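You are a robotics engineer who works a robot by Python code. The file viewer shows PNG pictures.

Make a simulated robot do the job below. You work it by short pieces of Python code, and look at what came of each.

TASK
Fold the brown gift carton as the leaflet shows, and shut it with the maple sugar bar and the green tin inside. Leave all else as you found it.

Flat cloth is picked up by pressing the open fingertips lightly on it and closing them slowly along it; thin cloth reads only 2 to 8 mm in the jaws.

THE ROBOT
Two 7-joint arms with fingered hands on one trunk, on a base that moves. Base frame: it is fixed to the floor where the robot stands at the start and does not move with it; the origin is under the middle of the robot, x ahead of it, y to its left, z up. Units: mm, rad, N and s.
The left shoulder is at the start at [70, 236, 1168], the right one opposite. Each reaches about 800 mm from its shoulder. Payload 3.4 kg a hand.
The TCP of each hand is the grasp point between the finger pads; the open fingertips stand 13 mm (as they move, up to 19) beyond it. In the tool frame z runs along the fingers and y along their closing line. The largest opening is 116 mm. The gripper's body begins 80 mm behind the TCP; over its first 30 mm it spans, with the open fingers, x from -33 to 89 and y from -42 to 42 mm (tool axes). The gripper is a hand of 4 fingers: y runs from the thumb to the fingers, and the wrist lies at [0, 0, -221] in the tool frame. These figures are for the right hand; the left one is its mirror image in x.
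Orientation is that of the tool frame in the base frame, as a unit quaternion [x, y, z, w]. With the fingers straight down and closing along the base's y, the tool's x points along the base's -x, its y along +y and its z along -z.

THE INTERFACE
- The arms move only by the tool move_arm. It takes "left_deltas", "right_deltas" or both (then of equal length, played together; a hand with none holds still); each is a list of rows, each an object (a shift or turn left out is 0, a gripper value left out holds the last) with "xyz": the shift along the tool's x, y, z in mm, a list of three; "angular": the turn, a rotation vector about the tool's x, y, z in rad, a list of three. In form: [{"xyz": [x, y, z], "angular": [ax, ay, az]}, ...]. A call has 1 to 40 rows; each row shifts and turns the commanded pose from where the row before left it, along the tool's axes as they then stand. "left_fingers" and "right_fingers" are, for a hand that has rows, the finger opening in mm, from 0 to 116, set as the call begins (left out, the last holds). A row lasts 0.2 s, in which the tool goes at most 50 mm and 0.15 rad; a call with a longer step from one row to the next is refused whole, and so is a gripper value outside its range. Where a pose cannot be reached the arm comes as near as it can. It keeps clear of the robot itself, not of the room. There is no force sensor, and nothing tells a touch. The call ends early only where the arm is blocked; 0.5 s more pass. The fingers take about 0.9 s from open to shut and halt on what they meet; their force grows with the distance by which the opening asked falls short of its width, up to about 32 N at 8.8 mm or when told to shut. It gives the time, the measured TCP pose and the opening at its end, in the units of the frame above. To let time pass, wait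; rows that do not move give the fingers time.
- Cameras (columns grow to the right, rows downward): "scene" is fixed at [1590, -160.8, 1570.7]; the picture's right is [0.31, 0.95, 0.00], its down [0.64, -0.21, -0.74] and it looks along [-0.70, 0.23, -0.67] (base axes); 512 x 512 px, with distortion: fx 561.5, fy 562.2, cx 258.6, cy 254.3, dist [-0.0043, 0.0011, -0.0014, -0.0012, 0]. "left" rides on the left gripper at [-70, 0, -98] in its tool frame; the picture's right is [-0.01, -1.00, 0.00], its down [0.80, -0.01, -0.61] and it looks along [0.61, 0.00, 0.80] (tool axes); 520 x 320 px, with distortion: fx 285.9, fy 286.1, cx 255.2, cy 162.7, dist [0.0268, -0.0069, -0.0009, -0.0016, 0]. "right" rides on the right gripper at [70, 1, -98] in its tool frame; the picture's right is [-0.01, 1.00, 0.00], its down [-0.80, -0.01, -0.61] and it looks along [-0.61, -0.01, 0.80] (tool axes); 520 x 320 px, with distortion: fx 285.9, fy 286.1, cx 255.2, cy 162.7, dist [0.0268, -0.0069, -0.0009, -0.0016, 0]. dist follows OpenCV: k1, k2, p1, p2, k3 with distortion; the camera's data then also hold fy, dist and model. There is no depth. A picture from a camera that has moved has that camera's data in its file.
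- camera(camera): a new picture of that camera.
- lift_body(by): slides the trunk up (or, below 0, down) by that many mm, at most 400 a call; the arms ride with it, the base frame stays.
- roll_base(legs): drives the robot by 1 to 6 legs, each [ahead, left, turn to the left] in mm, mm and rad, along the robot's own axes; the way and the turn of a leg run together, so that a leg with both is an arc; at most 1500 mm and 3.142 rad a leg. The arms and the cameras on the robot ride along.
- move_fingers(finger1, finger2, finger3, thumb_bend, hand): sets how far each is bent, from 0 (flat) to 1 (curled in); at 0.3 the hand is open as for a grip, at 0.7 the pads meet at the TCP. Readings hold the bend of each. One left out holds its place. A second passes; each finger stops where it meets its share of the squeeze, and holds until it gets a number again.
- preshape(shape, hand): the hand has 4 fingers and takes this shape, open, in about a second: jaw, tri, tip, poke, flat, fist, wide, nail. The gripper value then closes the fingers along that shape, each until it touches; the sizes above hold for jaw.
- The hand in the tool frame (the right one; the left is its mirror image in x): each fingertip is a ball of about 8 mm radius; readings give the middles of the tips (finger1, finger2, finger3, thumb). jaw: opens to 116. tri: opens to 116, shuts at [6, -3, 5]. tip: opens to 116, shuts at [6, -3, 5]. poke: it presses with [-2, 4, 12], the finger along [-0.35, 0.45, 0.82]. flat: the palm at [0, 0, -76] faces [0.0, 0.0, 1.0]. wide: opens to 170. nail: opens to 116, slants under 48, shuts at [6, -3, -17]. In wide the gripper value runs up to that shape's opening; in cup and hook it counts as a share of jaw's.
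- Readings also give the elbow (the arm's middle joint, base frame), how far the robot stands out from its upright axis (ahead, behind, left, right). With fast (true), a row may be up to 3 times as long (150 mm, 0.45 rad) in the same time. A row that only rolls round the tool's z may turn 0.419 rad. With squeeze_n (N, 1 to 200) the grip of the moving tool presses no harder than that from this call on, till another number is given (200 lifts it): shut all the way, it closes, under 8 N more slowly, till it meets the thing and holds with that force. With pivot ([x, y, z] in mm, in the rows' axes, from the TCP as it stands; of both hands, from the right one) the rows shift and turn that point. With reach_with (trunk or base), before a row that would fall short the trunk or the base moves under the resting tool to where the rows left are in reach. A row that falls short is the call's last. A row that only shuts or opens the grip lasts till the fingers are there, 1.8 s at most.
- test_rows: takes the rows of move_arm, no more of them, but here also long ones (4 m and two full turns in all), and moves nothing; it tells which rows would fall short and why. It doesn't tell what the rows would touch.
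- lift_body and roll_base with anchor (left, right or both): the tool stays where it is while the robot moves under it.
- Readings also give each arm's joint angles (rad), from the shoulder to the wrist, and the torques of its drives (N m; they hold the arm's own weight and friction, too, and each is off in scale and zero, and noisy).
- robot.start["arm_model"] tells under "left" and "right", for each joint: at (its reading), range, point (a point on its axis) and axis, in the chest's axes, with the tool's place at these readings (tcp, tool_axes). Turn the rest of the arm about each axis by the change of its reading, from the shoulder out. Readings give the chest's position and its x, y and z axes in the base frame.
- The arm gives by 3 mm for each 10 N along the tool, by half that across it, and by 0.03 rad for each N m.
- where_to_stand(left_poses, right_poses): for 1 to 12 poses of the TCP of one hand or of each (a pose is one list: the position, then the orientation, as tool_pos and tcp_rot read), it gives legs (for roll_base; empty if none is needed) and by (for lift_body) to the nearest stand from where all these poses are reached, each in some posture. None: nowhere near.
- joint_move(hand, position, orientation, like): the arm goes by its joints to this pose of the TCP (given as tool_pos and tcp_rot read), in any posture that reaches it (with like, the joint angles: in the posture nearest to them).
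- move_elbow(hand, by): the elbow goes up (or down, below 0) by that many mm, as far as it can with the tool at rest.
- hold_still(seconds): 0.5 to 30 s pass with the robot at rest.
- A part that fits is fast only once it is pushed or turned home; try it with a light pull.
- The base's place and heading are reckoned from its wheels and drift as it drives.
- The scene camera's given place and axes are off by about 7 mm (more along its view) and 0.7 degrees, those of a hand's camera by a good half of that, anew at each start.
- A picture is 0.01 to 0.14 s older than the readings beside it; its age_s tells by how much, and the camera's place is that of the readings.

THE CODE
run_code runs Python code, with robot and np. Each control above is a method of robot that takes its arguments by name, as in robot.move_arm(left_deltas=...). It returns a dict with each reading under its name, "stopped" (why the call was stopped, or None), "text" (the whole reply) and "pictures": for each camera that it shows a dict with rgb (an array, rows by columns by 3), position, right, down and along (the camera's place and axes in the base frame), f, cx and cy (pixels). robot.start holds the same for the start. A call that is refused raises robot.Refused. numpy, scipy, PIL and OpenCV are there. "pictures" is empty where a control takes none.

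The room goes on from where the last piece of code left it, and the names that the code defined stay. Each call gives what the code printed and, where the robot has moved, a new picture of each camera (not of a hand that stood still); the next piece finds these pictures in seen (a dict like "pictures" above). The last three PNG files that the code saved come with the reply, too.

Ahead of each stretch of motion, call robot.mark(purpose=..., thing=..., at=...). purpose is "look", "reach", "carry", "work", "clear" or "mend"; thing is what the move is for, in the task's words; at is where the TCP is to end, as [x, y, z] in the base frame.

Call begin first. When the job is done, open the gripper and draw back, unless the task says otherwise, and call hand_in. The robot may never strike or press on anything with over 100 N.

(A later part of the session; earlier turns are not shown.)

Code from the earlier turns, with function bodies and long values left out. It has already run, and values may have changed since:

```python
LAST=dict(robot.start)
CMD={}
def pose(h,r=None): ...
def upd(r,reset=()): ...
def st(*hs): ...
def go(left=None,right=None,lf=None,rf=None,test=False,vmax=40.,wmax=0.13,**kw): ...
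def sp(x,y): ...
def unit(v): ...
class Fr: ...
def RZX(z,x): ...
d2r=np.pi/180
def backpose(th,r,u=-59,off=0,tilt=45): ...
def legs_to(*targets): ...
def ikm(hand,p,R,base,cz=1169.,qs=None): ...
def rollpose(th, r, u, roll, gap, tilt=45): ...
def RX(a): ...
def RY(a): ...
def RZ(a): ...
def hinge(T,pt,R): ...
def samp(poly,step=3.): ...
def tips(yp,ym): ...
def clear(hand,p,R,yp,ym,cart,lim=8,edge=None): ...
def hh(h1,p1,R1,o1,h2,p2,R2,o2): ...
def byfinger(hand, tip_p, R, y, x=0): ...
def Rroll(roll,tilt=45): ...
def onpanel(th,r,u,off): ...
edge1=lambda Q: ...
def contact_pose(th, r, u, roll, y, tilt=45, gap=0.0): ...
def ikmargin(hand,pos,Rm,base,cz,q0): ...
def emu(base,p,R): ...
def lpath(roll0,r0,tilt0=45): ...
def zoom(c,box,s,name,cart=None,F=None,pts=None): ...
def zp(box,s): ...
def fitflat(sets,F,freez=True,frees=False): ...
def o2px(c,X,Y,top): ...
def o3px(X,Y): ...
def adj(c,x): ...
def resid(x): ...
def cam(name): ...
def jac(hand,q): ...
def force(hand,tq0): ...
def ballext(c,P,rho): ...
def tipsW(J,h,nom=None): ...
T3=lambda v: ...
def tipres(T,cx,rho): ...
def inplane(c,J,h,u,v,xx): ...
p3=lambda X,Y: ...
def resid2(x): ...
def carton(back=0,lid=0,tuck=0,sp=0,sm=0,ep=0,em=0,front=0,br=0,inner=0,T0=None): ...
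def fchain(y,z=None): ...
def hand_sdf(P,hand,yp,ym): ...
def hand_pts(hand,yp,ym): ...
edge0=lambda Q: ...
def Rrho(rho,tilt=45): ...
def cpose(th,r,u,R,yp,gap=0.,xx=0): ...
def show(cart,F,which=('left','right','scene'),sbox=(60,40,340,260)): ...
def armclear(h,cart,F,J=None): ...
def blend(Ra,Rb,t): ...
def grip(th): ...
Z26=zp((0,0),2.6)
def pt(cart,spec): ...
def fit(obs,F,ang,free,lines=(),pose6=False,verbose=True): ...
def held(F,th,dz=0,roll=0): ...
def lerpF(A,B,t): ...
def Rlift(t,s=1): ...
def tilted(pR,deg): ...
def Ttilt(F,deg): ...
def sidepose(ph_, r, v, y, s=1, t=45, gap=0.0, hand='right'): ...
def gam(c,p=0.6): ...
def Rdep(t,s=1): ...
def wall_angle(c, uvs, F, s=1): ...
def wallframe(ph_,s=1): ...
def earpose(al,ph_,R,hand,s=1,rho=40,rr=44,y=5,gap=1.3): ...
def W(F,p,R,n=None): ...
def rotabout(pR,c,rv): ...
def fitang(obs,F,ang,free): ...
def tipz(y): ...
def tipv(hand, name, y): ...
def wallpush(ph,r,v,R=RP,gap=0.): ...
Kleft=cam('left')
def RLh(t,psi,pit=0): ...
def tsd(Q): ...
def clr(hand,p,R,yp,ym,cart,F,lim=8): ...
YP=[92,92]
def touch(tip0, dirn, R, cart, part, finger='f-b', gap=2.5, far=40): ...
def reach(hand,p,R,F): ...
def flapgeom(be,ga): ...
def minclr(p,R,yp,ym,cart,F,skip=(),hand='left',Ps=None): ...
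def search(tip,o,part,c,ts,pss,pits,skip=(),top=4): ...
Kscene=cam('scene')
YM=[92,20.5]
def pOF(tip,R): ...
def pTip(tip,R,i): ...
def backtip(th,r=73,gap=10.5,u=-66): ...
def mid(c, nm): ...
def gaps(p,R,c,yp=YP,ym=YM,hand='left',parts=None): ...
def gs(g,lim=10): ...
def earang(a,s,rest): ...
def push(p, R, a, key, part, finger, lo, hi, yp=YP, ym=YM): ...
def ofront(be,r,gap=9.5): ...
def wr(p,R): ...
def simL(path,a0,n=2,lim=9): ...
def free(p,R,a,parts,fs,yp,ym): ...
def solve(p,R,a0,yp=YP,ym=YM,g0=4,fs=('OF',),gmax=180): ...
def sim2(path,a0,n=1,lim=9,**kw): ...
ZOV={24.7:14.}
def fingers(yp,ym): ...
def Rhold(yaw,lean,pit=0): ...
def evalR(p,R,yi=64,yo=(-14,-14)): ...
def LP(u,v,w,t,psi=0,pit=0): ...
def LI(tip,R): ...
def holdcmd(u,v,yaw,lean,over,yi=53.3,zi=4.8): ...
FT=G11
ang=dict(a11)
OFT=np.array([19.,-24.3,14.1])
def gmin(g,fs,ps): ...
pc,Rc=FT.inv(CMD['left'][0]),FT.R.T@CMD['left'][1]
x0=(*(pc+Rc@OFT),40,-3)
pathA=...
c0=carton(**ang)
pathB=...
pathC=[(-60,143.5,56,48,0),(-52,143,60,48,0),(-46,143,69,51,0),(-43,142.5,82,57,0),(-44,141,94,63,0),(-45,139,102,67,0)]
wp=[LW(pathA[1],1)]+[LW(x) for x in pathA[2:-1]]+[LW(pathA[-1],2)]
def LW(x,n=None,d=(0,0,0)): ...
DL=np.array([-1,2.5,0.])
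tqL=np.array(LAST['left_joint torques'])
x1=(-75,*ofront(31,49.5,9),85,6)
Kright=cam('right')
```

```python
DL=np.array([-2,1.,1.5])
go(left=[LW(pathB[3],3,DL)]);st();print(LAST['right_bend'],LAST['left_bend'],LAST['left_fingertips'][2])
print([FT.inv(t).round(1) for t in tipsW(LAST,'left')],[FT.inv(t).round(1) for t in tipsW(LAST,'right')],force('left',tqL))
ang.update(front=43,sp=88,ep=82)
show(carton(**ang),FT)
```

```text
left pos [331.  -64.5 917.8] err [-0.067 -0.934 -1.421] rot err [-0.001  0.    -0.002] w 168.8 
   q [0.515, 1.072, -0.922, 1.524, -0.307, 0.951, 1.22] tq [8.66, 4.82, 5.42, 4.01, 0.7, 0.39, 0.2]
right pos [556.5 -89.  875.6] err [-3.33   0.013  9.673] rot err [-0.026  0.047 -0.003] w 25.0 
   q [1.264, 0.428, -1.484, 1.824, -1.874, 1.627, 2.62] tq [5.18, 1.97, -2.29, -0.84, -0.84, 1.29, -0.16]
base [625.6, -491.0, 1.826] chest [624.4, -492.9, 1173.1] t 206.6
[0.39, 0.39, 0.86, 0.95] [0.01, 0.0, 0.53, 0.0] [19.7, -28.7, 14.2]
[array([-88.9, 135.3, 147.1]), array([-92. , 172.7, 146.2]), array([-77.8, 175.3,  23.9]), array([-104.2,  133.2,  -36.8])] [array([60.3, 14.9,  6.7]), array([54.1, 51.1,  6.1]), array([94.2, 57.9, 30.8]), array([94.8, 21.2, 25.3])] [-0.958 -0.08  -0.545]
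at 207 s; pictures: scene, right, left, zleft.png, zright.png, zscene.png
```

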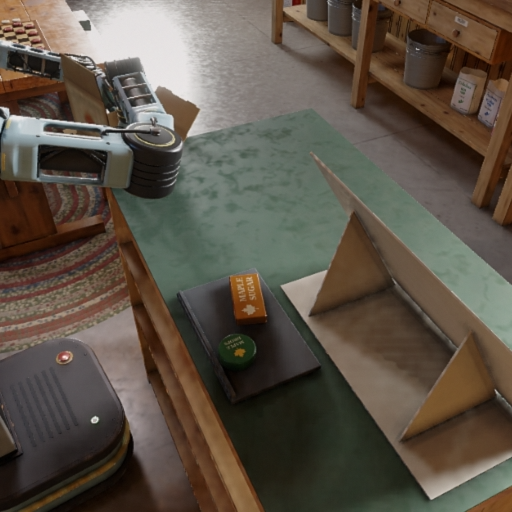

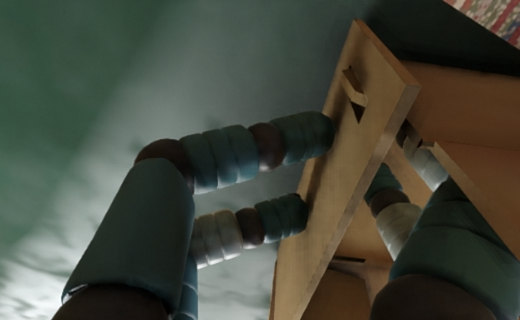

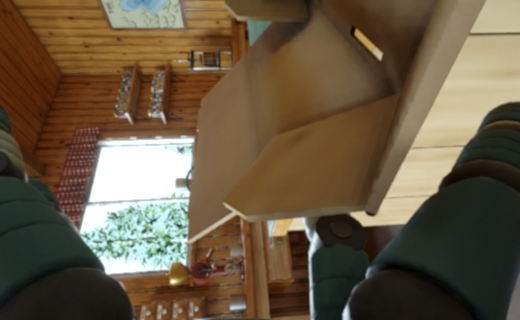

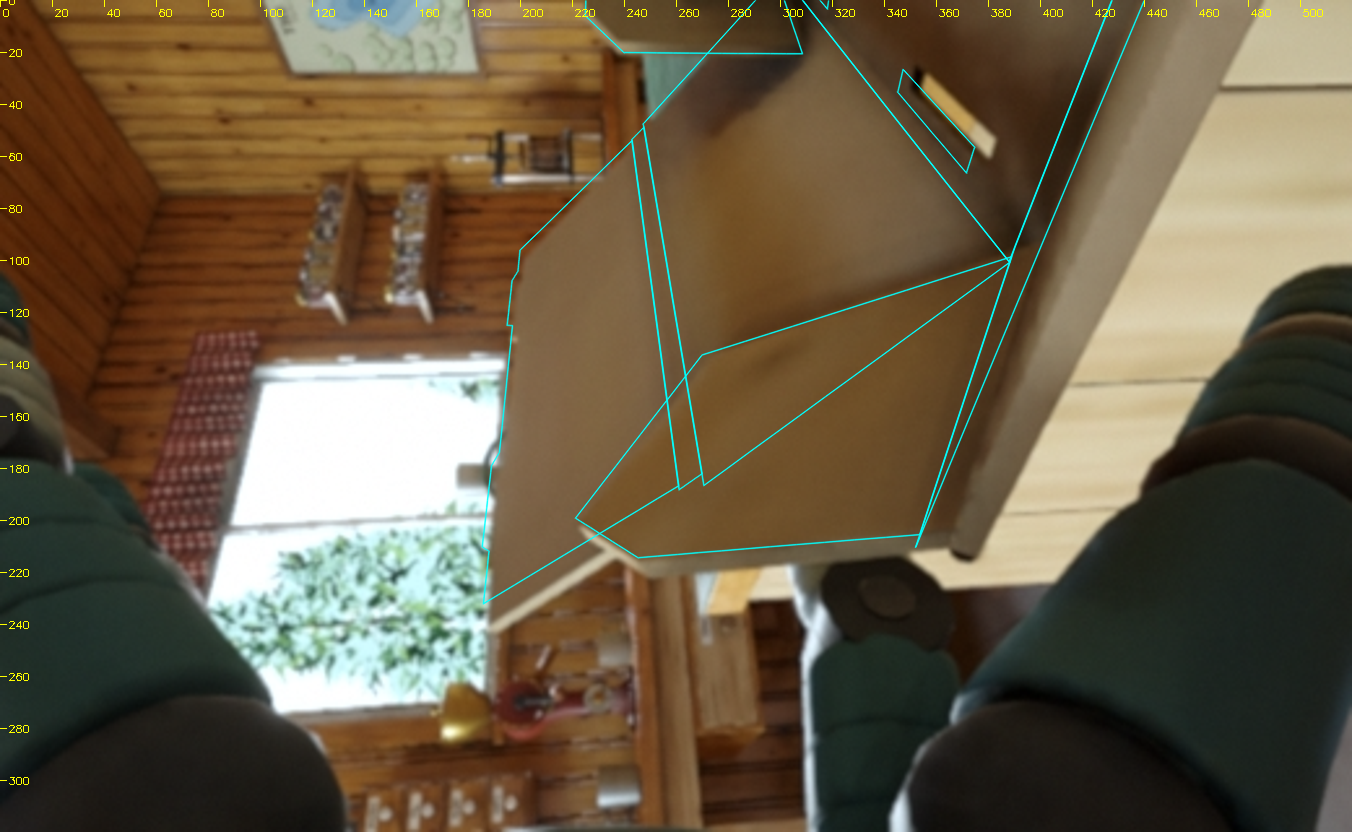

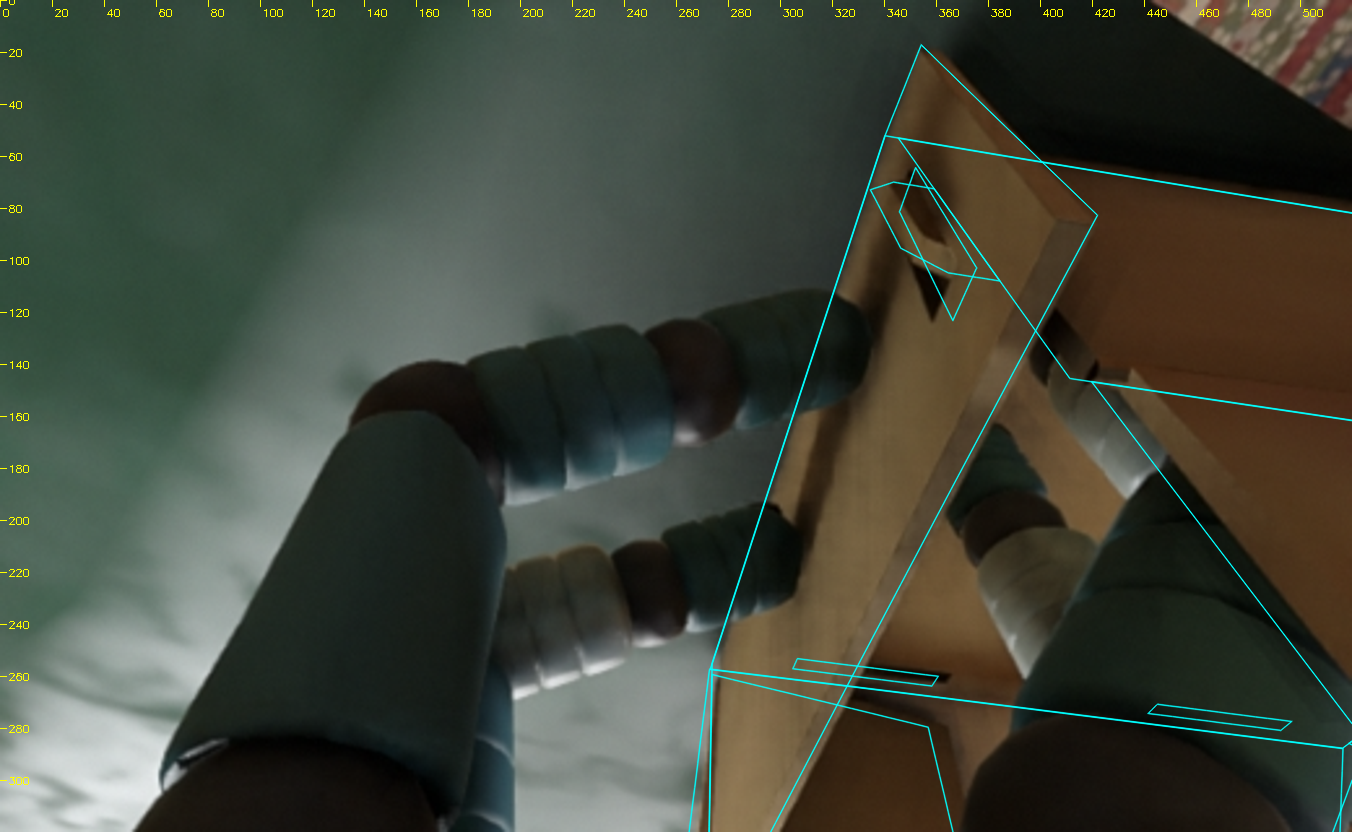

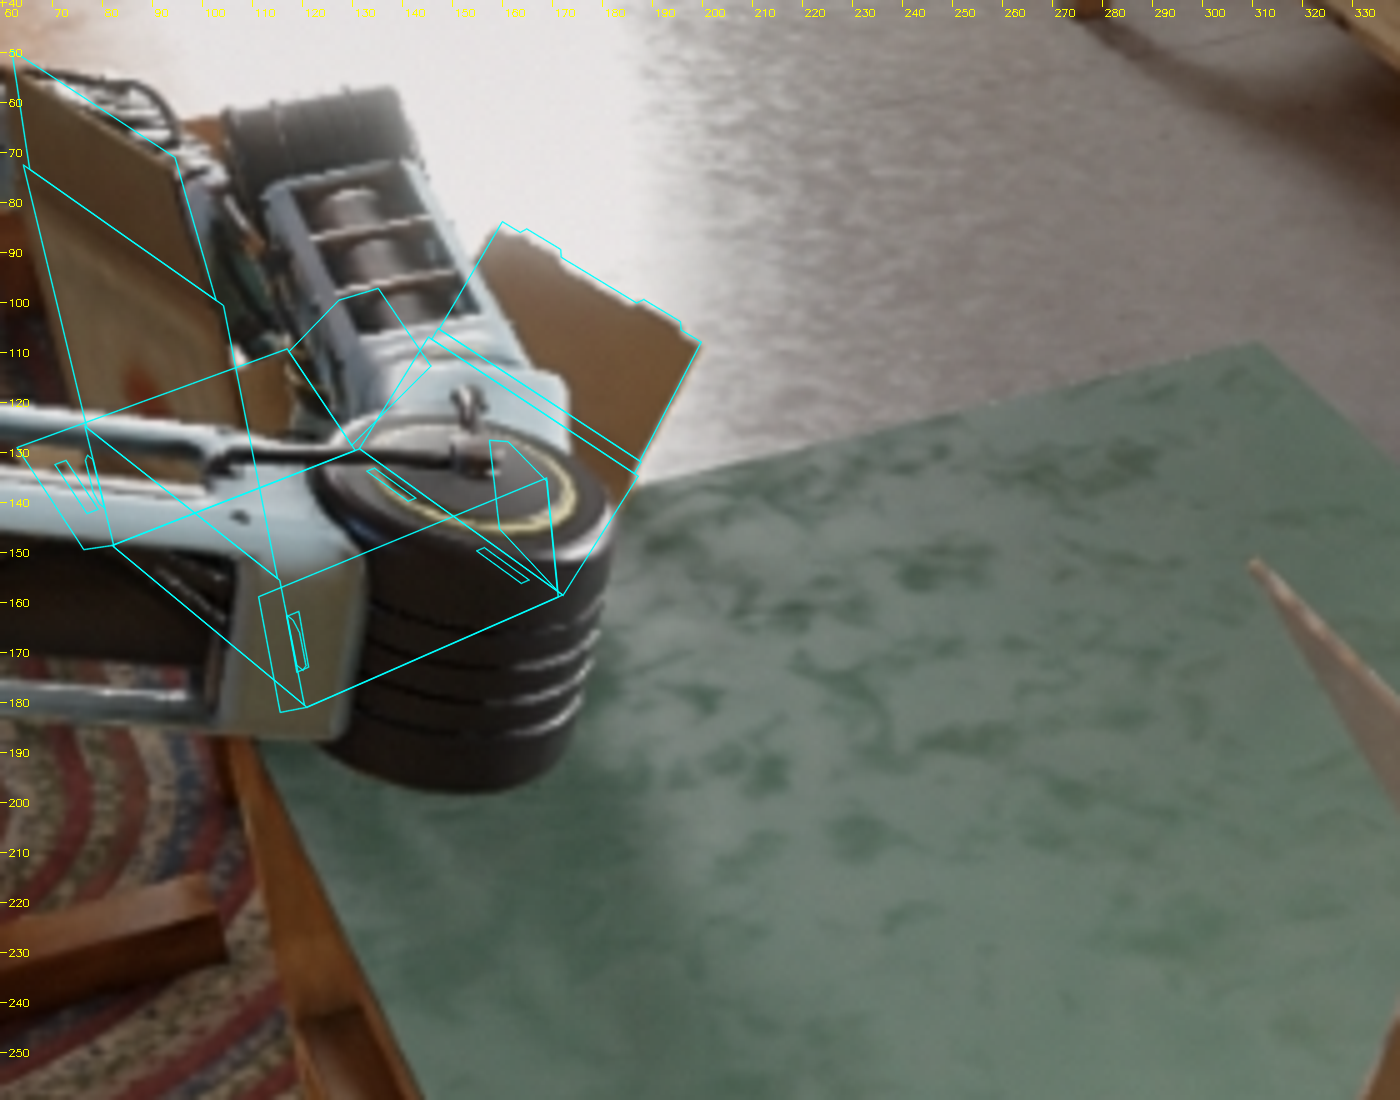

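```python
obs=[(Kleft,('sidem',3),Z26(950,548)),(Kleft,('earm',4),Z26(706,358)),(Kleft,('earm',3),Z26(581,530)),(Kleft,('earm',2),Z26(650,568)),(Kleft,('inner',11),Z26(491,626)),(Kleft,('inner',2),Z26(524,256)),(Kleft,('fslot-1',0,3),Z26(916,78)),(Kleft,('fslot-1',1,2),Z26(993,149)),(Kleft,('earp',3),Z26(622,45)),(Kleft,('earp',4),Z26(806,48)),(Kleft,('floor',3),Z26(1030,246))]
G12,a12=fit(obs,FT,ang,['sm','em','ep','front'])
G,a,T=fit(obs,FT,ang,['sm','em','ep','front'],pose6=True)
FT=G12;ang=dict(a12)
ZOV[28.5]=14.2;YM[1]=28.5;OFT=np.array([19.3,-28.5,14.2])
p,R=pose('left');p,R=FT.inv(p),FT.R.T@R;print(gs(gaps(p,R,carton(**ang)),15),p+R@OFT, FT.inv(CMD['left'][0])+FT.R.T@CMD['left'][1]@OFT)
pRc,RRc=FT.inv(pose('right')[0]),FT.R.T@pose('right')[1]
pathB=[(u,*ofront(be,r_,9.0),t,ps) for be,r_,u,t,ps in [(43,47,-75,85,6),(55,46,-75,86,7),(65,47,-75,84,6),(75,50,-75,75,4),(83,52,-73,63,2),(88,53,-67,52,0)]]
a=sim2([pathB[0]]+pathB,ang,2,12)
```

```text
O [ 472.388 -174.289  864.   ] deg 24.67 {'back': 90.0, 'lid': 0.0, 'tuck': 0.0, 'sp': 88.0, 'sm': 31.7, 'ep': 82.7, 'em': 51.8, 'front': 41.5, 'br': 2.0, 'inner': 2.0}  res [ 0.4  0.1  1.   0.7 -1.   0.1 -2.   0.5 -0.3 -1.9  0.6  1.9 -2.1 -2.9 -2.1 -1.   0.8  0.4  0.5 -0.3  0.5  1.5]
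O [ 472.053 -174.221  864.   ] deg 24.45 {'back': 90.0, 'lid': 0.0, 'tuck': 0.0, 'sp': 88.0, 'sm': 32.2, 'ep': 82.6, 'em': 51.6, 'front': 41.2, 'br': 2.0, 'inner': 2.0} [ 0.45  -0.308 -1.084] res [ 0.8  0.1  1.7  0.7 -0.2 -0.5 -1.1 -0.1  0.1 -1.8 -0.1  1.5 -1.9 -2.3 -1.6 -0.1  0.5  0.1  0.2 -0.1  1.1  2.4]
ON/sidem 6 ON/earm 7 OF/earm 12 OF/front 2 OF/bridge 9 OF/inner 15 [-72.66  178.951  24.148] [-72.228 179.814  25.592]
[-75. 174.  25.  85.   6.] be 45 ga 4 sm 31 ON [-101.  133.  -36.] d447 ON/earm 8 | R: 
[-75. 174.  25.  85.   6.] be 45 ga 4 sm 31 ON [-101.  133.  -36.] d447 ON/earm 8 | R: 
[-75. 171.  29.  86.   6.] be 51 ga 4 sm 31 ON [-101.  129.  -32.] d441 ON/earm 7 | R: 
[-75. 167.  33.  86.   7.] be 57 ga 4 sm 31 ON [-100.  126.  -29.] d436 ON/earm 8 | R: 
[-75. 164.  36.  85.   6.] be 62 ga 4 sm 31 ON [-101.  123.  -25.] d432 ON/earm 8 | R: 
[-75. 162.  39.  84.   6.] be 67 ga 4 sm 34 ON [-103.  120.  -22.] d427 ON/earm 9 | R: 
[-75. 158.  42.  80.   5.] be 73 ga 4 sm 37 ON [-108.  117.  -15.] d417 ON/earm 11 | R: 
[-75. 155.  46.  75.   4.] be 78 ga 4 sm 40 ON [-113.  114.   -9.] d408  | R: 
[-74. 152.  48.  69.   3.] be 82 ga 4 sm 42 ON [-118.  111.   -2.] d397  | R: 
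[-73. 149.  51.  63.   2.] be 85 ga 4 sm 46 ON [-123.  109.    5.] d388  | R: 
[-70. 147.  52.  58.   1.] be 88 ga 4 sm 50 ON [-125.  107.   12.] d382  | R: 
[-67. 144.  53.  52.   0.] be 90 ga 4 sm 53 ON [-126.  106.   18.] d377  | R:
at 207 s; pictures: none, as the robot has not moved
```

```python
DL=np.array([-2,0.,1.])
x2=(-75,*ofront(70,48.5,9),80,5)
robot.mark(purpose='work',thing='front wall of the gift carton',at=[float(x) for x in LW(x2)[0]])
go(left=[LW(pathB[0],1,DL),LW(pathB[1],1,DL),LW(pathB[2],1,DL),LW(x2,1,DL)]);st();print(LAST['right_bend'],LAST['left_bend'],LAST['left_fingertips'][2])
print([FT.inv(t).round(1) for t in tipsW(LAST,'left')],[FT.inv(t).round(1) for t in tipsW(LAST,'right')],force('left',tqL))
ang.update(front=71,sp=88,ep=89,sm=36,em=74)
show(carton(**ang),FT,('left','right'))
```

```text
left pos [338.5 -84.2 937.4] err [ 0.55  -0.613 -0.63 ] rot err [ 0.003 -0.004 -0.005] w 164.2 
   q [0.51, 1.21, -0.922, 1.716, -0.333, 0.846, 1.3] tq [8.09, 5.85, 6.21, 4.38, 0.92, 0.73, 0.15]
right pos [556.1 -89.3 875.7] err [-3.73  -0.287  9.773] rot err [-0.024  0.046 -0.003] w 24.5 
   q [1.265, 0.426, -1.484, 1.826, -1.873, 1.627, 2.618] tq [5.4, 2.3, -2.51, -1.38, -1.11, 1.43, -0.03]
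base [625.6, -491.0, 1.826] chest [624.0, -492.8, 1173.1] t 207.9
[0.39, 0.39, 0.87, 0.95] [0.01, 0.0, 0.51, 0.21] [19.6, -31.8, 14.1]
[array([-78.4, 119.1, 166.6]), array([-80.9, 156.5, 165.7]), array([-77.2, 158. ,  39.7]), array([-107. ,  118. ,  -11.9])] [array([61.9, 14.9,  5.7]), array([56.2, 52.4,  6.1]), array([94.5, 59.2, 30.5]), array([96.2, 21.7, 25.4])] [ 0.961  2.849 -2.354]
at 208 s; pictures: scene, left, zleft.png, zright.png
```

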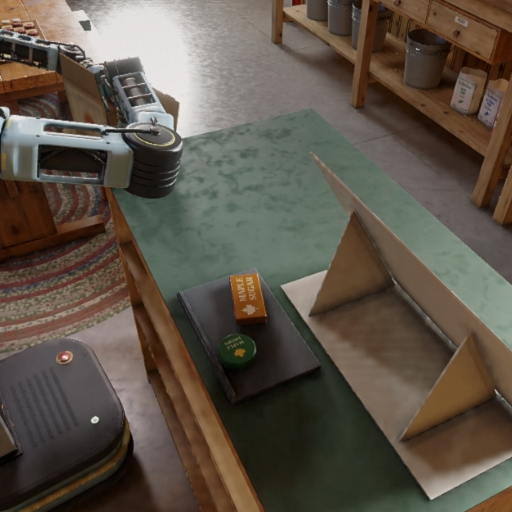

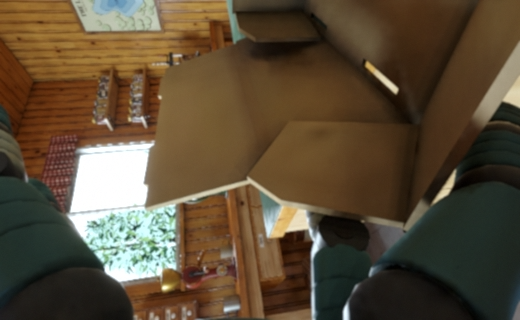

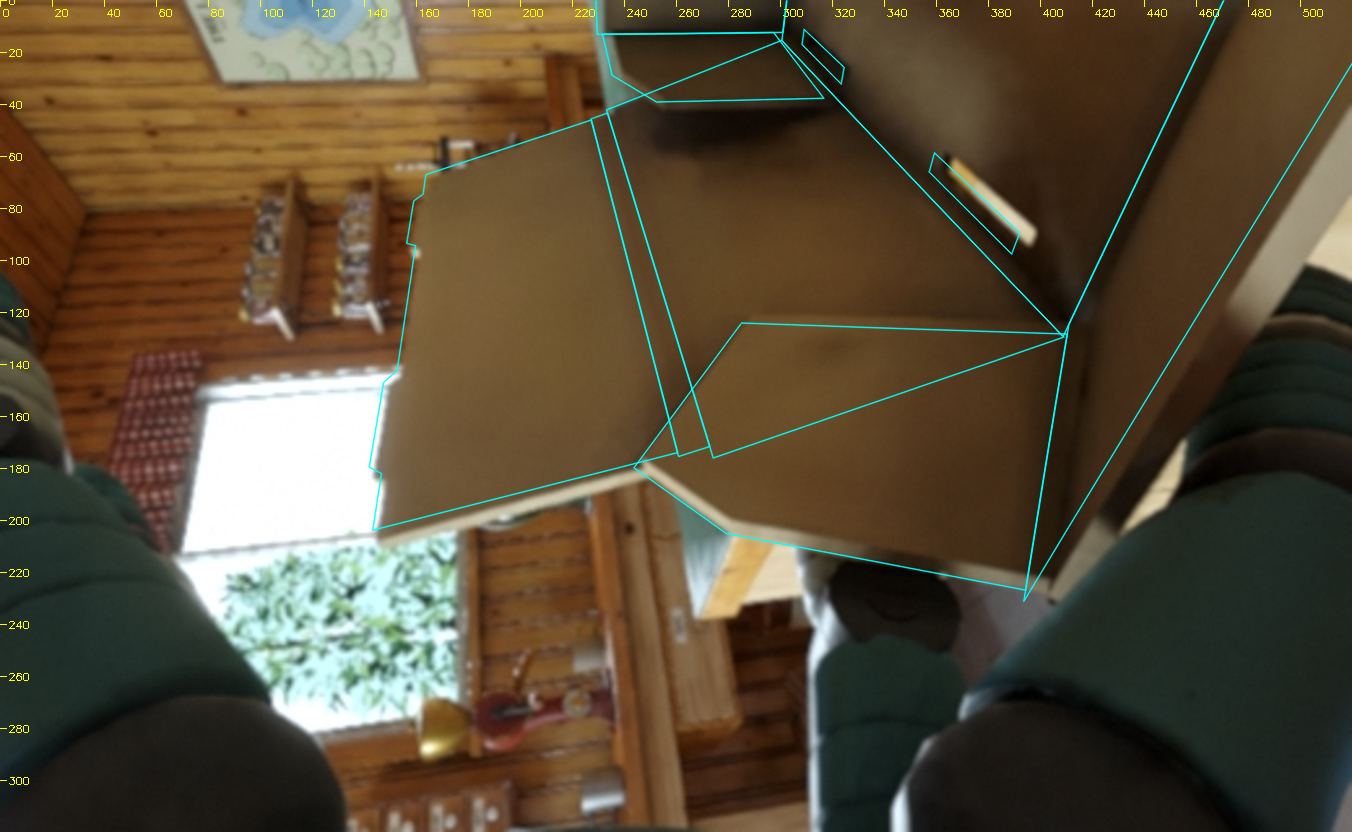

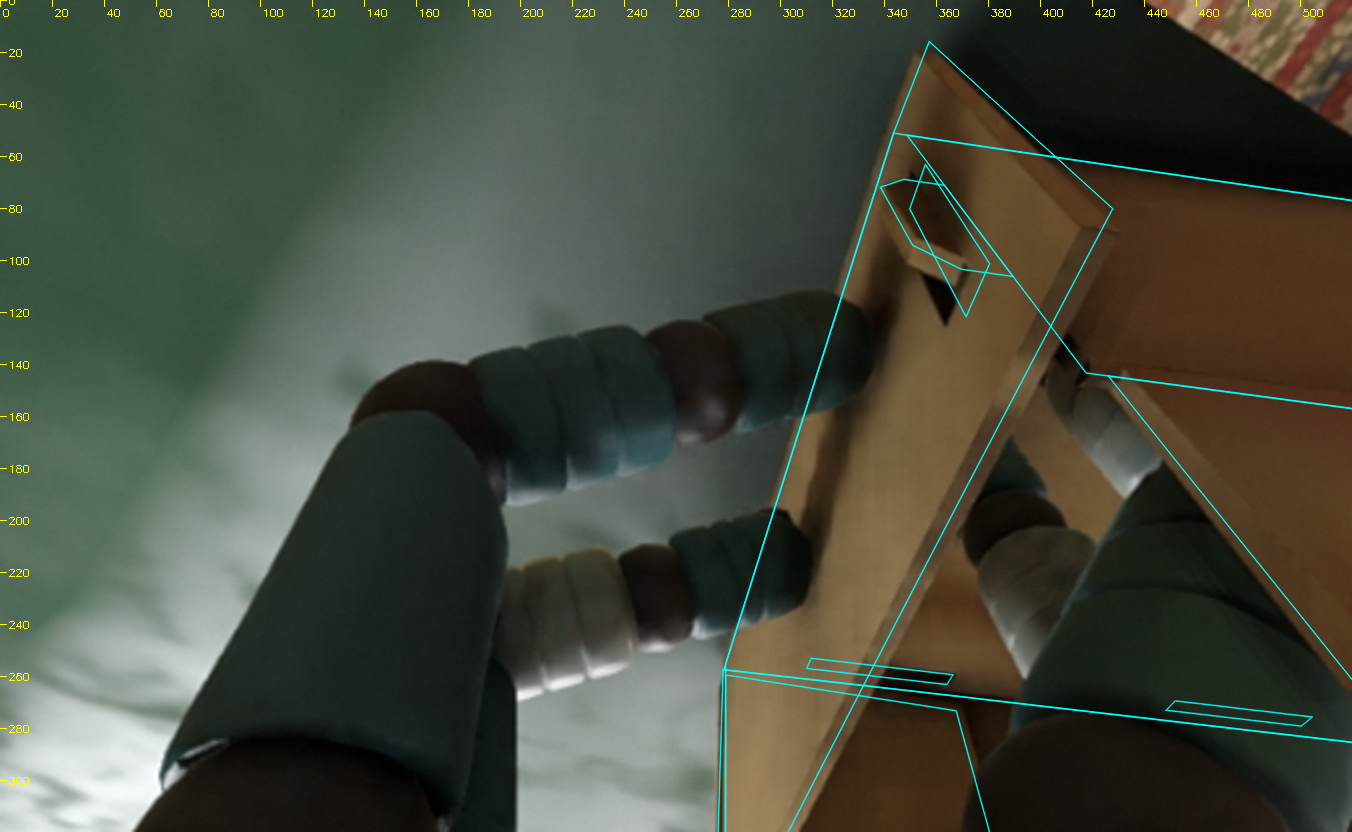

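```python
print(LAST['left_fingertips'])
obs=[(Kleft,('sidem',3),Z26(1050,583)),(Kleft,('earm',4),Z26(745,316)),(Kleft,('earm',3),Z26(643,462)),(Kleft,('earm',2),Z26(730,521)),(Kleft,('inner',11),Z26(378,537)),(Kleft,('inner',2),Z26(430,176)),(Kleft,('fslot-1',0,3),Z26(948,163)),(Kleft,('fslot-1',1,2),Z26(1033,238)),(Kleft,('earp',3),Z26(662,100)),(Kleft,('earp',4),Z26(832,100)),(Kleft,('floor',3),Z26(1085,322))]
G13,a13=fit(obs,FT,ang,['sm','em','ep','front'])
G,a,T=fit(obs,FT,ang,['sm','em','ep','front'],pose6=True)
print([G13.inv(t).round(1) for t in tipsW(LAST,'left')],[G13.inv(t).round(1) for t in tipsW(LAST,'right')])
zoom(Kleft,(0,0,520,320),2.6,'a.png',carton(**a13),G13)
```

```text
[[-19.0, 92.6, -11.7], [18.5, 91.8, -10.9], [19.6, -31.8, 14.1], [-17.9, -88.2, -9.7]]
O [ 473.776 -176.658  864.   ] deg 26.06 {'back': 90.0, 'lid': 0.0, 'tuck': 0.0, 'sp': 88.0, 'sm': 36.8, 'ep': 87.9, 'em': 73.0, 'front': 69.8, 'br': 2.0, 'inner': 2.0}  res [-0.3  1.6  1.6  0.4 -2.6 -0.8  0.3  0.8 -2.5  0.4 -0.7  3.  -2.6 -4.4 -0.5 -3.6 -1.6  0.6 -1.8 -0.9 -0.3  0. ]
O [ 472.901 -175.96   864.   ] deg 25.61 {'back': 90.0, 'lid': 0.0, 'tuck': 0.0, 'sp': 88.0, 'sm': 36.9, 'ep': 87.5, 'em': 71.9, 'front': 68.5, 'br': 2.0, 'inner': 2.0} [ 1.75   0.156 -5.276] res [-0.2  1.   2.8  1.3 -1.  -1.4  1.8 -0.1 -0.5 -0.9  0.5  1.6 -1.3 -2.8  0.2 -1.4  0.1 -0.4 -0.6  0.3 -0.5  2.3]
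[array([-75.7, 123.7, 166.6]), array([-77.2, 161.1, 165.7]), array([-73.5, 162.6,  39.7]), array([-104.3,  123.3,  -11.9])] [array([62.1, 16.2,  5.7]), array([57.2, 53.8,  6.1]), array([95.7, 59.6, 30.5]), array([96.5, 22.1, 25.4])]
at 208 s; pictures: a.png
```

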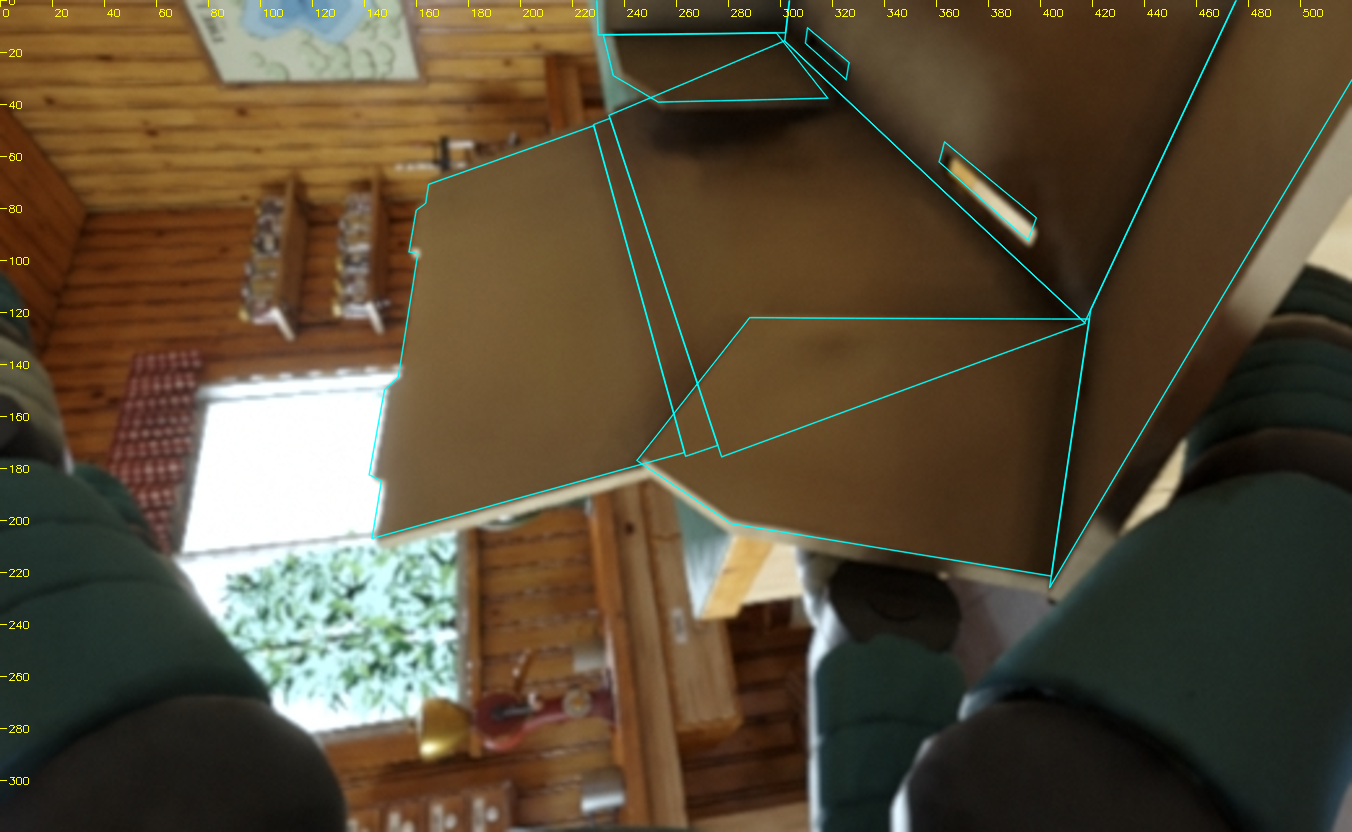

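```python
FT=G13;ang=dict(a13)
ZOV[31.8]=14.1;ZOV[88.2]=-9.7;YM[:]=[88.2,31.8];OFT=np.array([19.3,-31.8,14.1])
pRc,RRc=FT.inv(pose('right')[0]),FT.R.T@pose('right')[1]
print(FT.inv(CMD['left'][0])+FT.R.T@CMD['left'][1]@OFT)
aS={**ang,'sm':32,'em':53,'front':35}
pathC=[(-73.5,163,40,80,3.6),(-71,158,44,73,6),(-67,153,49,64,6),(-61,149,54,56,5),(-55,146,60,52,4),(-50,144,67,53,3),(-47,143,78,58,2),(-48,141.5,89,64,2),(-49,140,97,68,2)]
def sim2(path,a0,n=1,lim=9,**kw):
    for i in range(len(path)-1):
        for k in range(1,n+1):
            x=np.array(path[i])+(np.array(path[i+1])-path[i])*k/n;p,R=LP(*x);a=solve(p,R,a0,**kw);c=carton(**a)
            on=p+R@np.array([-19,-YM[0],ZOV.get(YM[0],-11)])
            gR=gaps(pRc,RRc,c,[53,53],[-17,-14],'right',parts=['inner'])
            print(np.round(x),'be %d ga %d sm %d'%(a['front'],a['br']*2,a['sm']),'ON',on.round(),'r%.0f'%np.hypot(on[0]+85.8,on[2]),'d%.0f'%wr(p,R),gs({k:v for k,v in gaps(p,R,c).items() if not(k[0]=='OF' and k[1] in('front','bridge','inner','earm')) and k!=('ON','sidem')},lim),'| R:',gs(gR,lim))
    return a
a=sim2([pathC[0]]+pathC,aS,1,12)
```

```text
[-73.988 163.071  40.264]
[-74. 163.  40.  80.   4.] be 67 ga 4 sm 36 ON [-104.  123.  -11.] r22 d418 ON/earm 6 | R: 
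[-71. 158.  44.  73.   6.] be 76 ga 4 sm 44 ON [-106.  116.   -3.] r20 d390 ON/earm 12 | R: 
[-67. 153.  49.  64.   6.] be 83 ga 4 sm 54 ON [-109.  110.    9.] r25 d371  | R: 
[-61. 149.  54.  56.   5.] be 88 ga 4 sm 64 ON [-109.  106.   21.] r31 d360  | R: 
[-55. 146.  60.  52.   4.] be 90 ga 4 sm 71 ON [-106.  104.   30.] r36 d357  | R: 
[-50. 144.  67.  53.   3.] be 90 ga 8 sm 81 ON [-101.  103.   36.] r39 d357  | R: 
[-47. 143.  78.  58.   2.] be 90 ga 6 sm 89 ON [-96. 103.  43.] r44 d359  | R: 
[-48. 142.  89.  64.   2.] be 90 ga 8 sm 93 ON [-93. 102.  49.] r49 d360  | R: 
[-49. 140.  97.  68.   2.] be 90 ga 8 sm 95 ON [-91. 100.  54.] r54 d360  | R:
at 208 s; pictures: none, as the robot has not moved
```

```python
pp=pathC[1:4]+[(-56,146.5,59,52,4)]
robot.mark(purpose='work',thing='front wall and left side wall of the gift carton',at=[float(x) for x in LW(pp[-1])[0]])
go(left=[LW(x) for x in pp]);st();print(LAST['right_bend'],LAST['left_bend'],LAST['left_fingertips'])
print([FT.inv(t).round(1) for t in tipsW(LAST,'left')],[FT.inv(t).round(1) for t in tipsW(LAST,'right')],FT.R.T@force('left',tqL))
ang.update(front=88,sp=88,ep=91,sm=69,em=90)
show(carton(**ang),FT)
```

```text
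left pos [376.3 -82.8 955.5] err [ 0.2   -0.679 -1.24 ] rot err [ 0.005  0.    -0.007] w 164.8 
   q [0.97, 1.244, -1.159, 2.011, -1.164, 0.785, 2.276] tq [9.07, 1.54, 6.56, 4.01, 1.01, -0.51, 0.26]
right pos [556.  -89.4 875.8] err [-3.83  -0.387  9.873] rot err [-0.024  0.046 -0.001] w 24.3 
   q [1.265, 0.428, -1.484, 1.826, -1.873, 1.628, 2.618] tq [5.53, 2.64, -2.44, -1.28, -1.15, 1.31, -0.06]
base [625.6, -491.0, 1.826] chest [622.5, -493.3, 1172.9] t 209.7
[0.39, 0.39, 0.87, 0.96] [0.01, 0.0, 0.53, 0.0] [[-19.0, 92.6, -11.7], [18.5, 91.8, -10.9], [19.6, -29.5, 14.2], [-19.3, -88.6, -7.4]]
[array([  2.4, 110.8, 171.7]), array([  0.2, 148.3, 170.8]), array([-54.4, 146.4,  59.6]), array([-105.2,  104.4,   26. ])] [array([62. , 16. ,  5.8]), array([57.1, 53.6,  6.2]), array([95.6, 58.3, 32.1]), array([97. , 21.7, 26.5])] [-7.938 -2.038  0.111]
at 210 s; pictures: scene, left, zleft.png, zright.png, zscene.png
```

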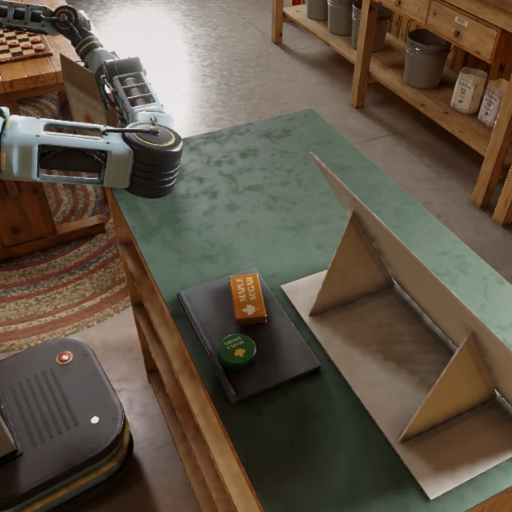

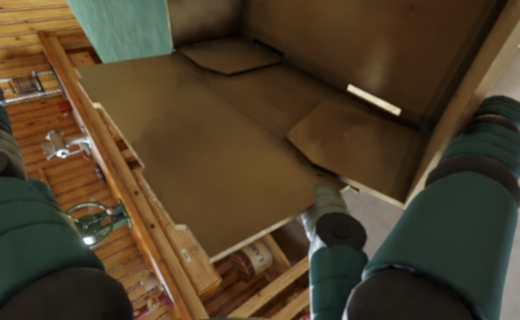

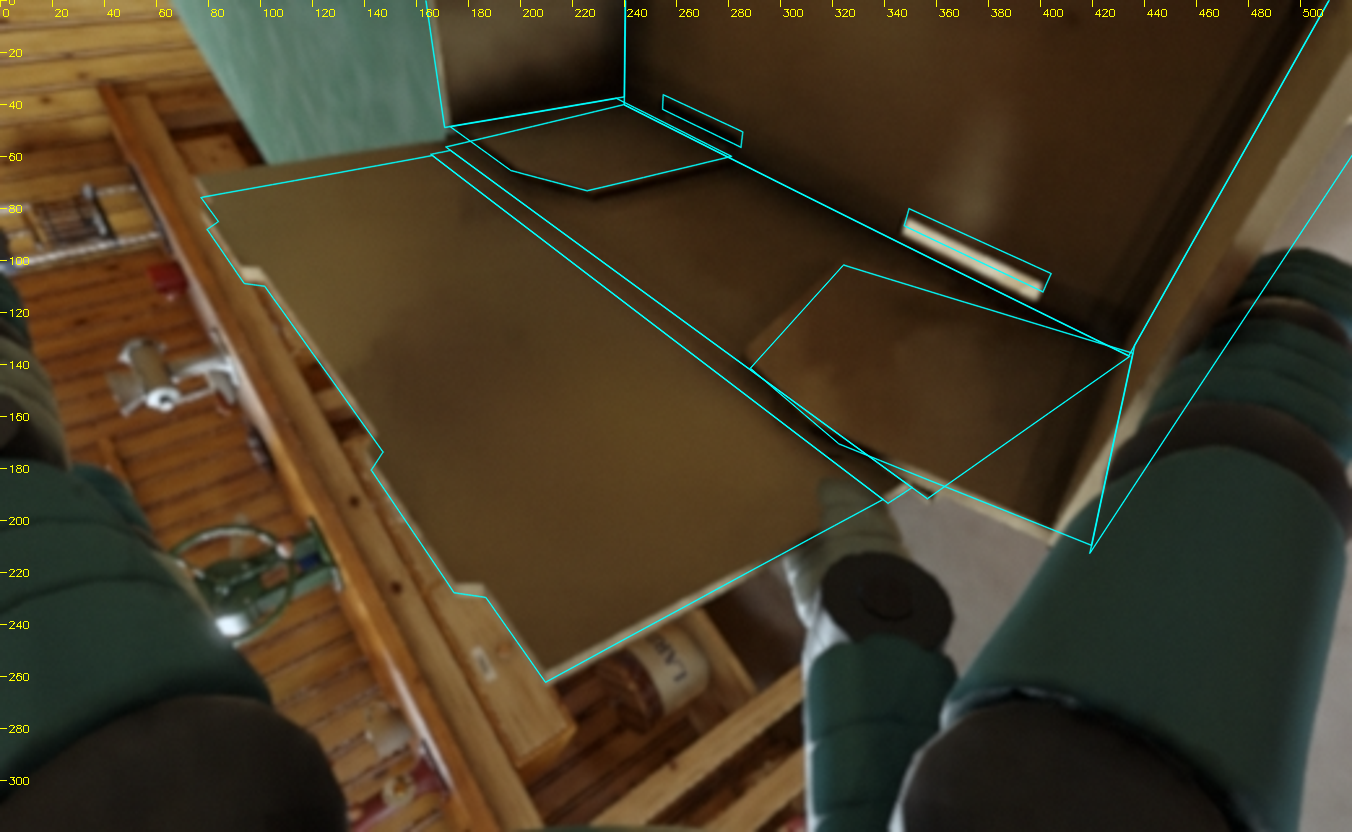

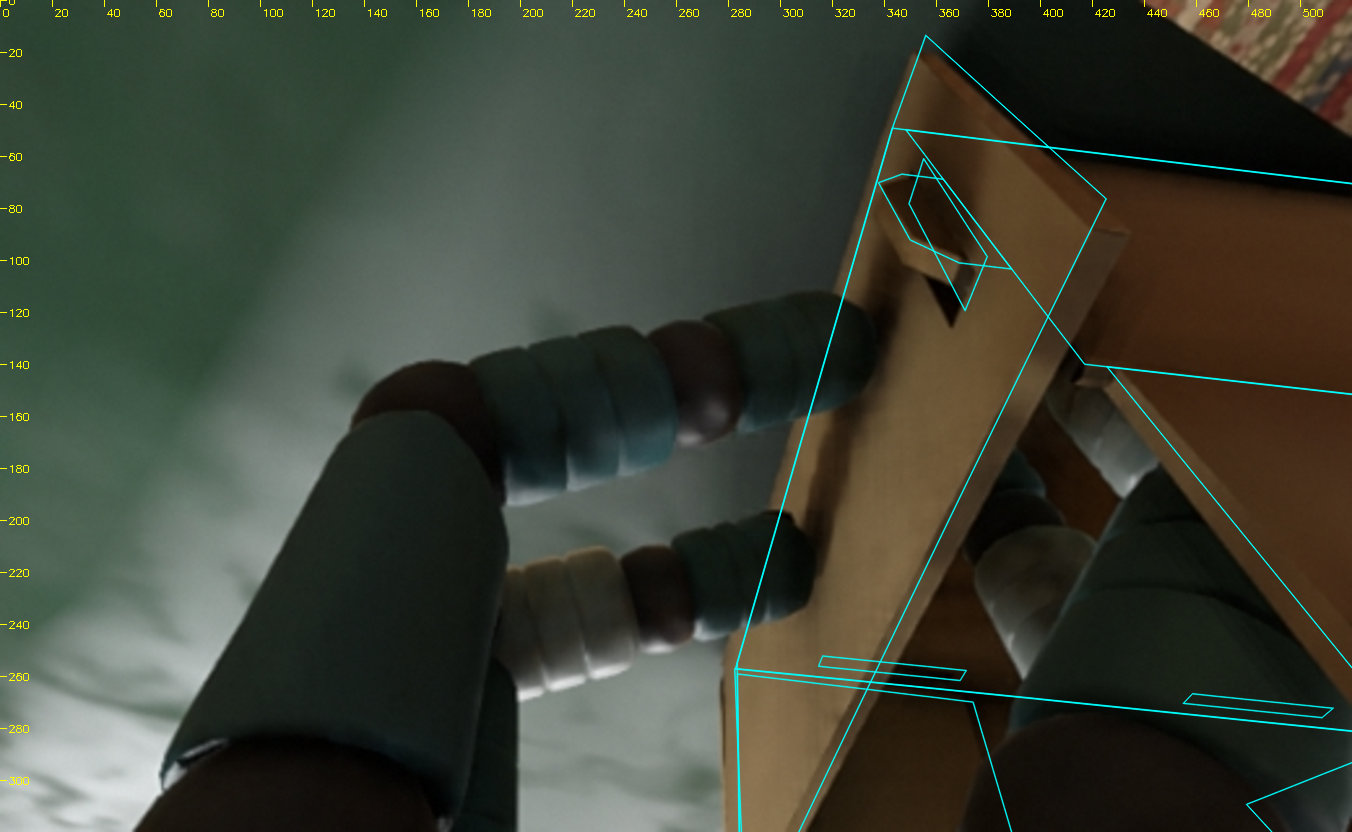

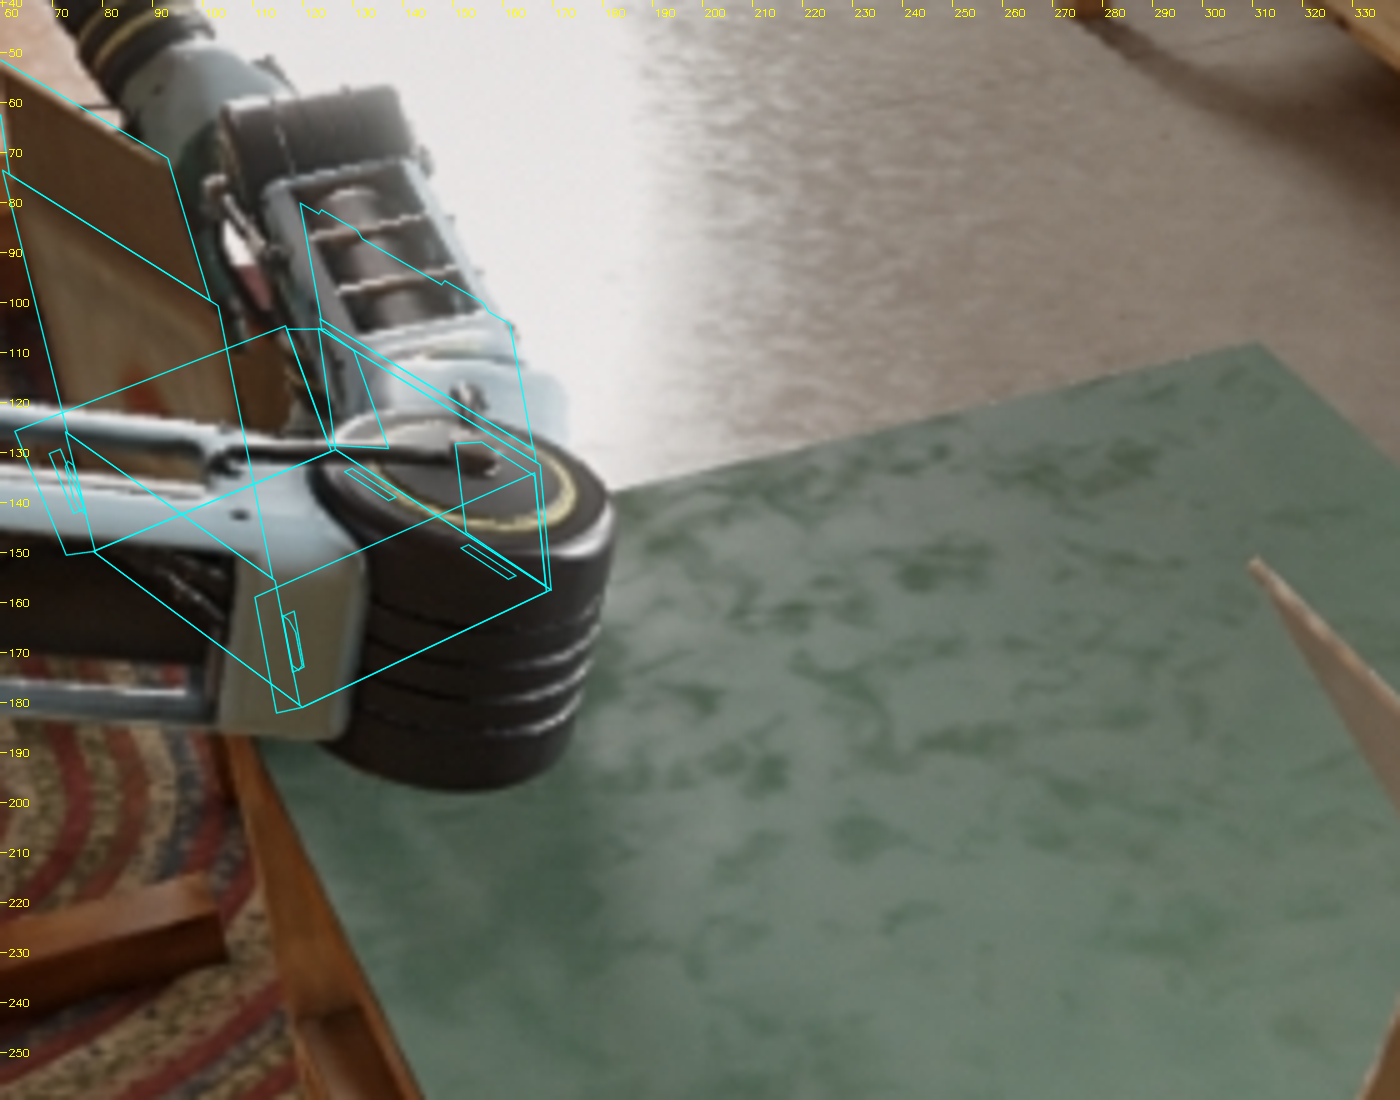

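```python
obs=[(Kleft,('sidem',3),Z26(1050,533)),(Kleft,('earm',4),Z26(840,260)),(Kleft,('earm',3),Z26(745,352)),(Kleft,('earm',2),Z26(832,428)),(Kleft,('inner',11),Z26(544,671)),(Kleft,('inner',2),Z26(198,177)),(Kleft,('fslot-1',0,3),Z26(903,226)),(Kleft,('fslot-1',1,2),Z26(1040,293)),(Kleft,('earp',3),Z26(594,195)),(Kleft,('earp',4),Z26(735,158)),(Kleft,('sidep',3),Z26(450,128))]
G14,a14=fit(obs,FT,ang,['sm','em','ep','front','br'])
G,a,T=fit(obs,FT,ang,['sm','em','ep','front'],pose6=True)
FT=G14;ang=dict(a14)
def updL():
    global OFT
    t=np.array(LAST['left_fingertips']);YP[:]=[round(t[0,1],1),round(t[1,1],1)];YM[:]=[round(-t[3,1],1),round(-t[2,1],1)]
    for y,z in zip(YP+YM,t[[0,1,3,2],2]): ZOV[float(y)]=z
    OFT=np.array([19.2,t[2,1],t[2,2]])
    p,R=FT.inv(CMD['left'][0]),FT.R.T@CMD['left'][1];print('OF cmd',(p+R@OFT).round(1),'now',[FT.inv(x).round(1) for x in tipsW(LAST,'left')],'psi %.1f'%(np.arctan2(-R[0,0],R[1,0])/d2r))
updL()
pRc,RRc=FT.inv(pose('right')[0]),FT.R.T@pose('right')[1]
pathC=[(-54,145,61,52,4),(-50,144,67,54,4),(-47.5,143,78,59,3),(-48,142,89,65,3),(-49,140,97,69,3)]
a=sim2([pathC[0]]+pathC,aS,1,12)
```

```text
O [ 472.137 -175.979  864.   ] deg 25.58 {'back': 90.0, 'lid': 0.0, 'tuck': 0.0, 'sp': 88.0, 'sm': 73.1, 'ep': 91.2, 'em': 91.2, 'front': 89.6, 'br': 3.0, 'inner': 2.0}  res [ 0.2  6.1  3.6 -0.6 -0.5  0.1 -4.7  0.5  0.4 -0.7 -1.2  1.3  0.7 -1.1  1.3 -1.  -2.7 -0.5 -1.6  0.4 -2.1  0.4]
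O [ 471.831 -175.12   864.   ] deg 25.36 {'back': 90.0, 'lid': 0.0, 'tuck': 0.0, 'sp': 88.0, 'sm': 72.6, 'ep': 90.9, 'em': 90.7, 'front': 88.8, 'br': 2.0, 'inner': 2.0} [ 1.188  0.165 -3.669] res [ 0.6  4.7  3.1  0.5 -0.1 -0.2 -4.1 -0.3  0.7 -1.7  0.8  1.6  0.4 -0.3  0.4 -0.1 -2.  -1.2 -1.2  1.2 -1.2 -1.2]
OF cmd [-54.6 144.7  60.8] now [array([  2.6, 109.5, 171.7]), array([  0.1, 146.9, 170.8]), array([-54.5, 144.6,  59.6]), array([-104.9,  102.2,   26. ])] psi 4.5
[-54. 145.  61.  52.   4.] be 90 ga 6 sm 75 ON [-105.  103.   28.] r34 d359  | R: 
[-50. 144.  67.  54.   4.] be 90 ga 10 sm 82 ON [-99. 102.  32.] r35 d358  | R: 
[-48. 143.  78.  59.   3.] be 90 ga 8 sm 91 ON [-94. 102.  38.] r39 d360  | R: 
[-48. 142.  89.  65.   3.] be 90 ga 8 sm 96 ON [-90. 102.  45.] r45 d362  | R: 
[-49. 140.  97.  69.   3.] be 90 ga 10 sm 96 ON [-88. 100.  50.] r50 d362  | R:
at 210 s; pictures: none, as the robot has not moved
```

```python
pathC=[(-52,144,69,55,4),(-51.5,143.5,78,59,4)]
a=sim2([pathC[0]]+pathC,aS,1,12)
tqL=np.array(LAST['left_joint torques']);tqR0=np.array(LAST['right_joint torques'])
robot.mark(purpose='work',thing='left side wall of the gift carton, over its tab',at=[float(x) for x in LW(pathC[-1])[0]])
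go(left=[LW(x,2) for x in pathC]);st();print(LAST['right_bend'],LAST['left_bend'],LAST['left_fingertips'])
updL();print(FT.R.T@force('left',tqL),FT.R.T@force('right',tqR0))
ang.update(front=90,sm=84,em=91)
show(carton(**ang),FT,('left','right'))
zoom(gam(Kscene),(40,90,130,170),12,'a.png')
```

```text
[-52. 144.  69.  55.   4.] be 90 ga 8 sm 80 ON [-101.  102.   33.] r36 d358  | R: 
[-52. 144.  78.  59.   4.] be 90 ga 8 sm 86 ON [-98. 102.  38.] r40 d358  | R: 
left pos [376.2 -84.8 974.8] err [ 0.366 -0.816  0.2  ] rot err [-0.001  0.003 -0.004] w 169.6 
   q [0.911, 1.285, -1.103, 2.011, -0.981, 0.747, 2.117] tq [8.06, 2.49, 6.34, 2.99, 0.93, -0.16, 0.21]
right pos [556.1 -89.4 875.8] err [-3.73  -0.387  9.873] rot err [-0.024  0.046 -0.001] w 24.2 
   q [1.265, 0.426, -1.484, 1.826, -1.873, 1.627, 2.618] tq [5.46, 1.99, -2.53, -1.79, -1.15, 1.56, -0.06]
base [625.6, -491.0, 1.826] chest [622.6, -493.4, 1172.9] t 211.0
[0.39, 0.39, 0.87, 0.96] [0.01, 0.0, 0.53, 0.04] [[-19.0, 92.6, -11.7], [18.5, 91.8, -10.9], [19.0, -28.9, 14.8], [-18.3, -93.1, -11.0]]
OF cmd [-50.7 143.6  78.2] now [array([ -8.1, 107.2, 196.1]), array([-10.3, 144.6, 195. ]), array([-50.7, 142.5,  78.4]), array([-103.4,  101.6,   36.8])] psi 4.0
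[2.794 0.668 0.734] [-0.463  0.379 -0.15 ]
at 211 s; pictures: scene, left, zleft.png, zright.png, a.png
```

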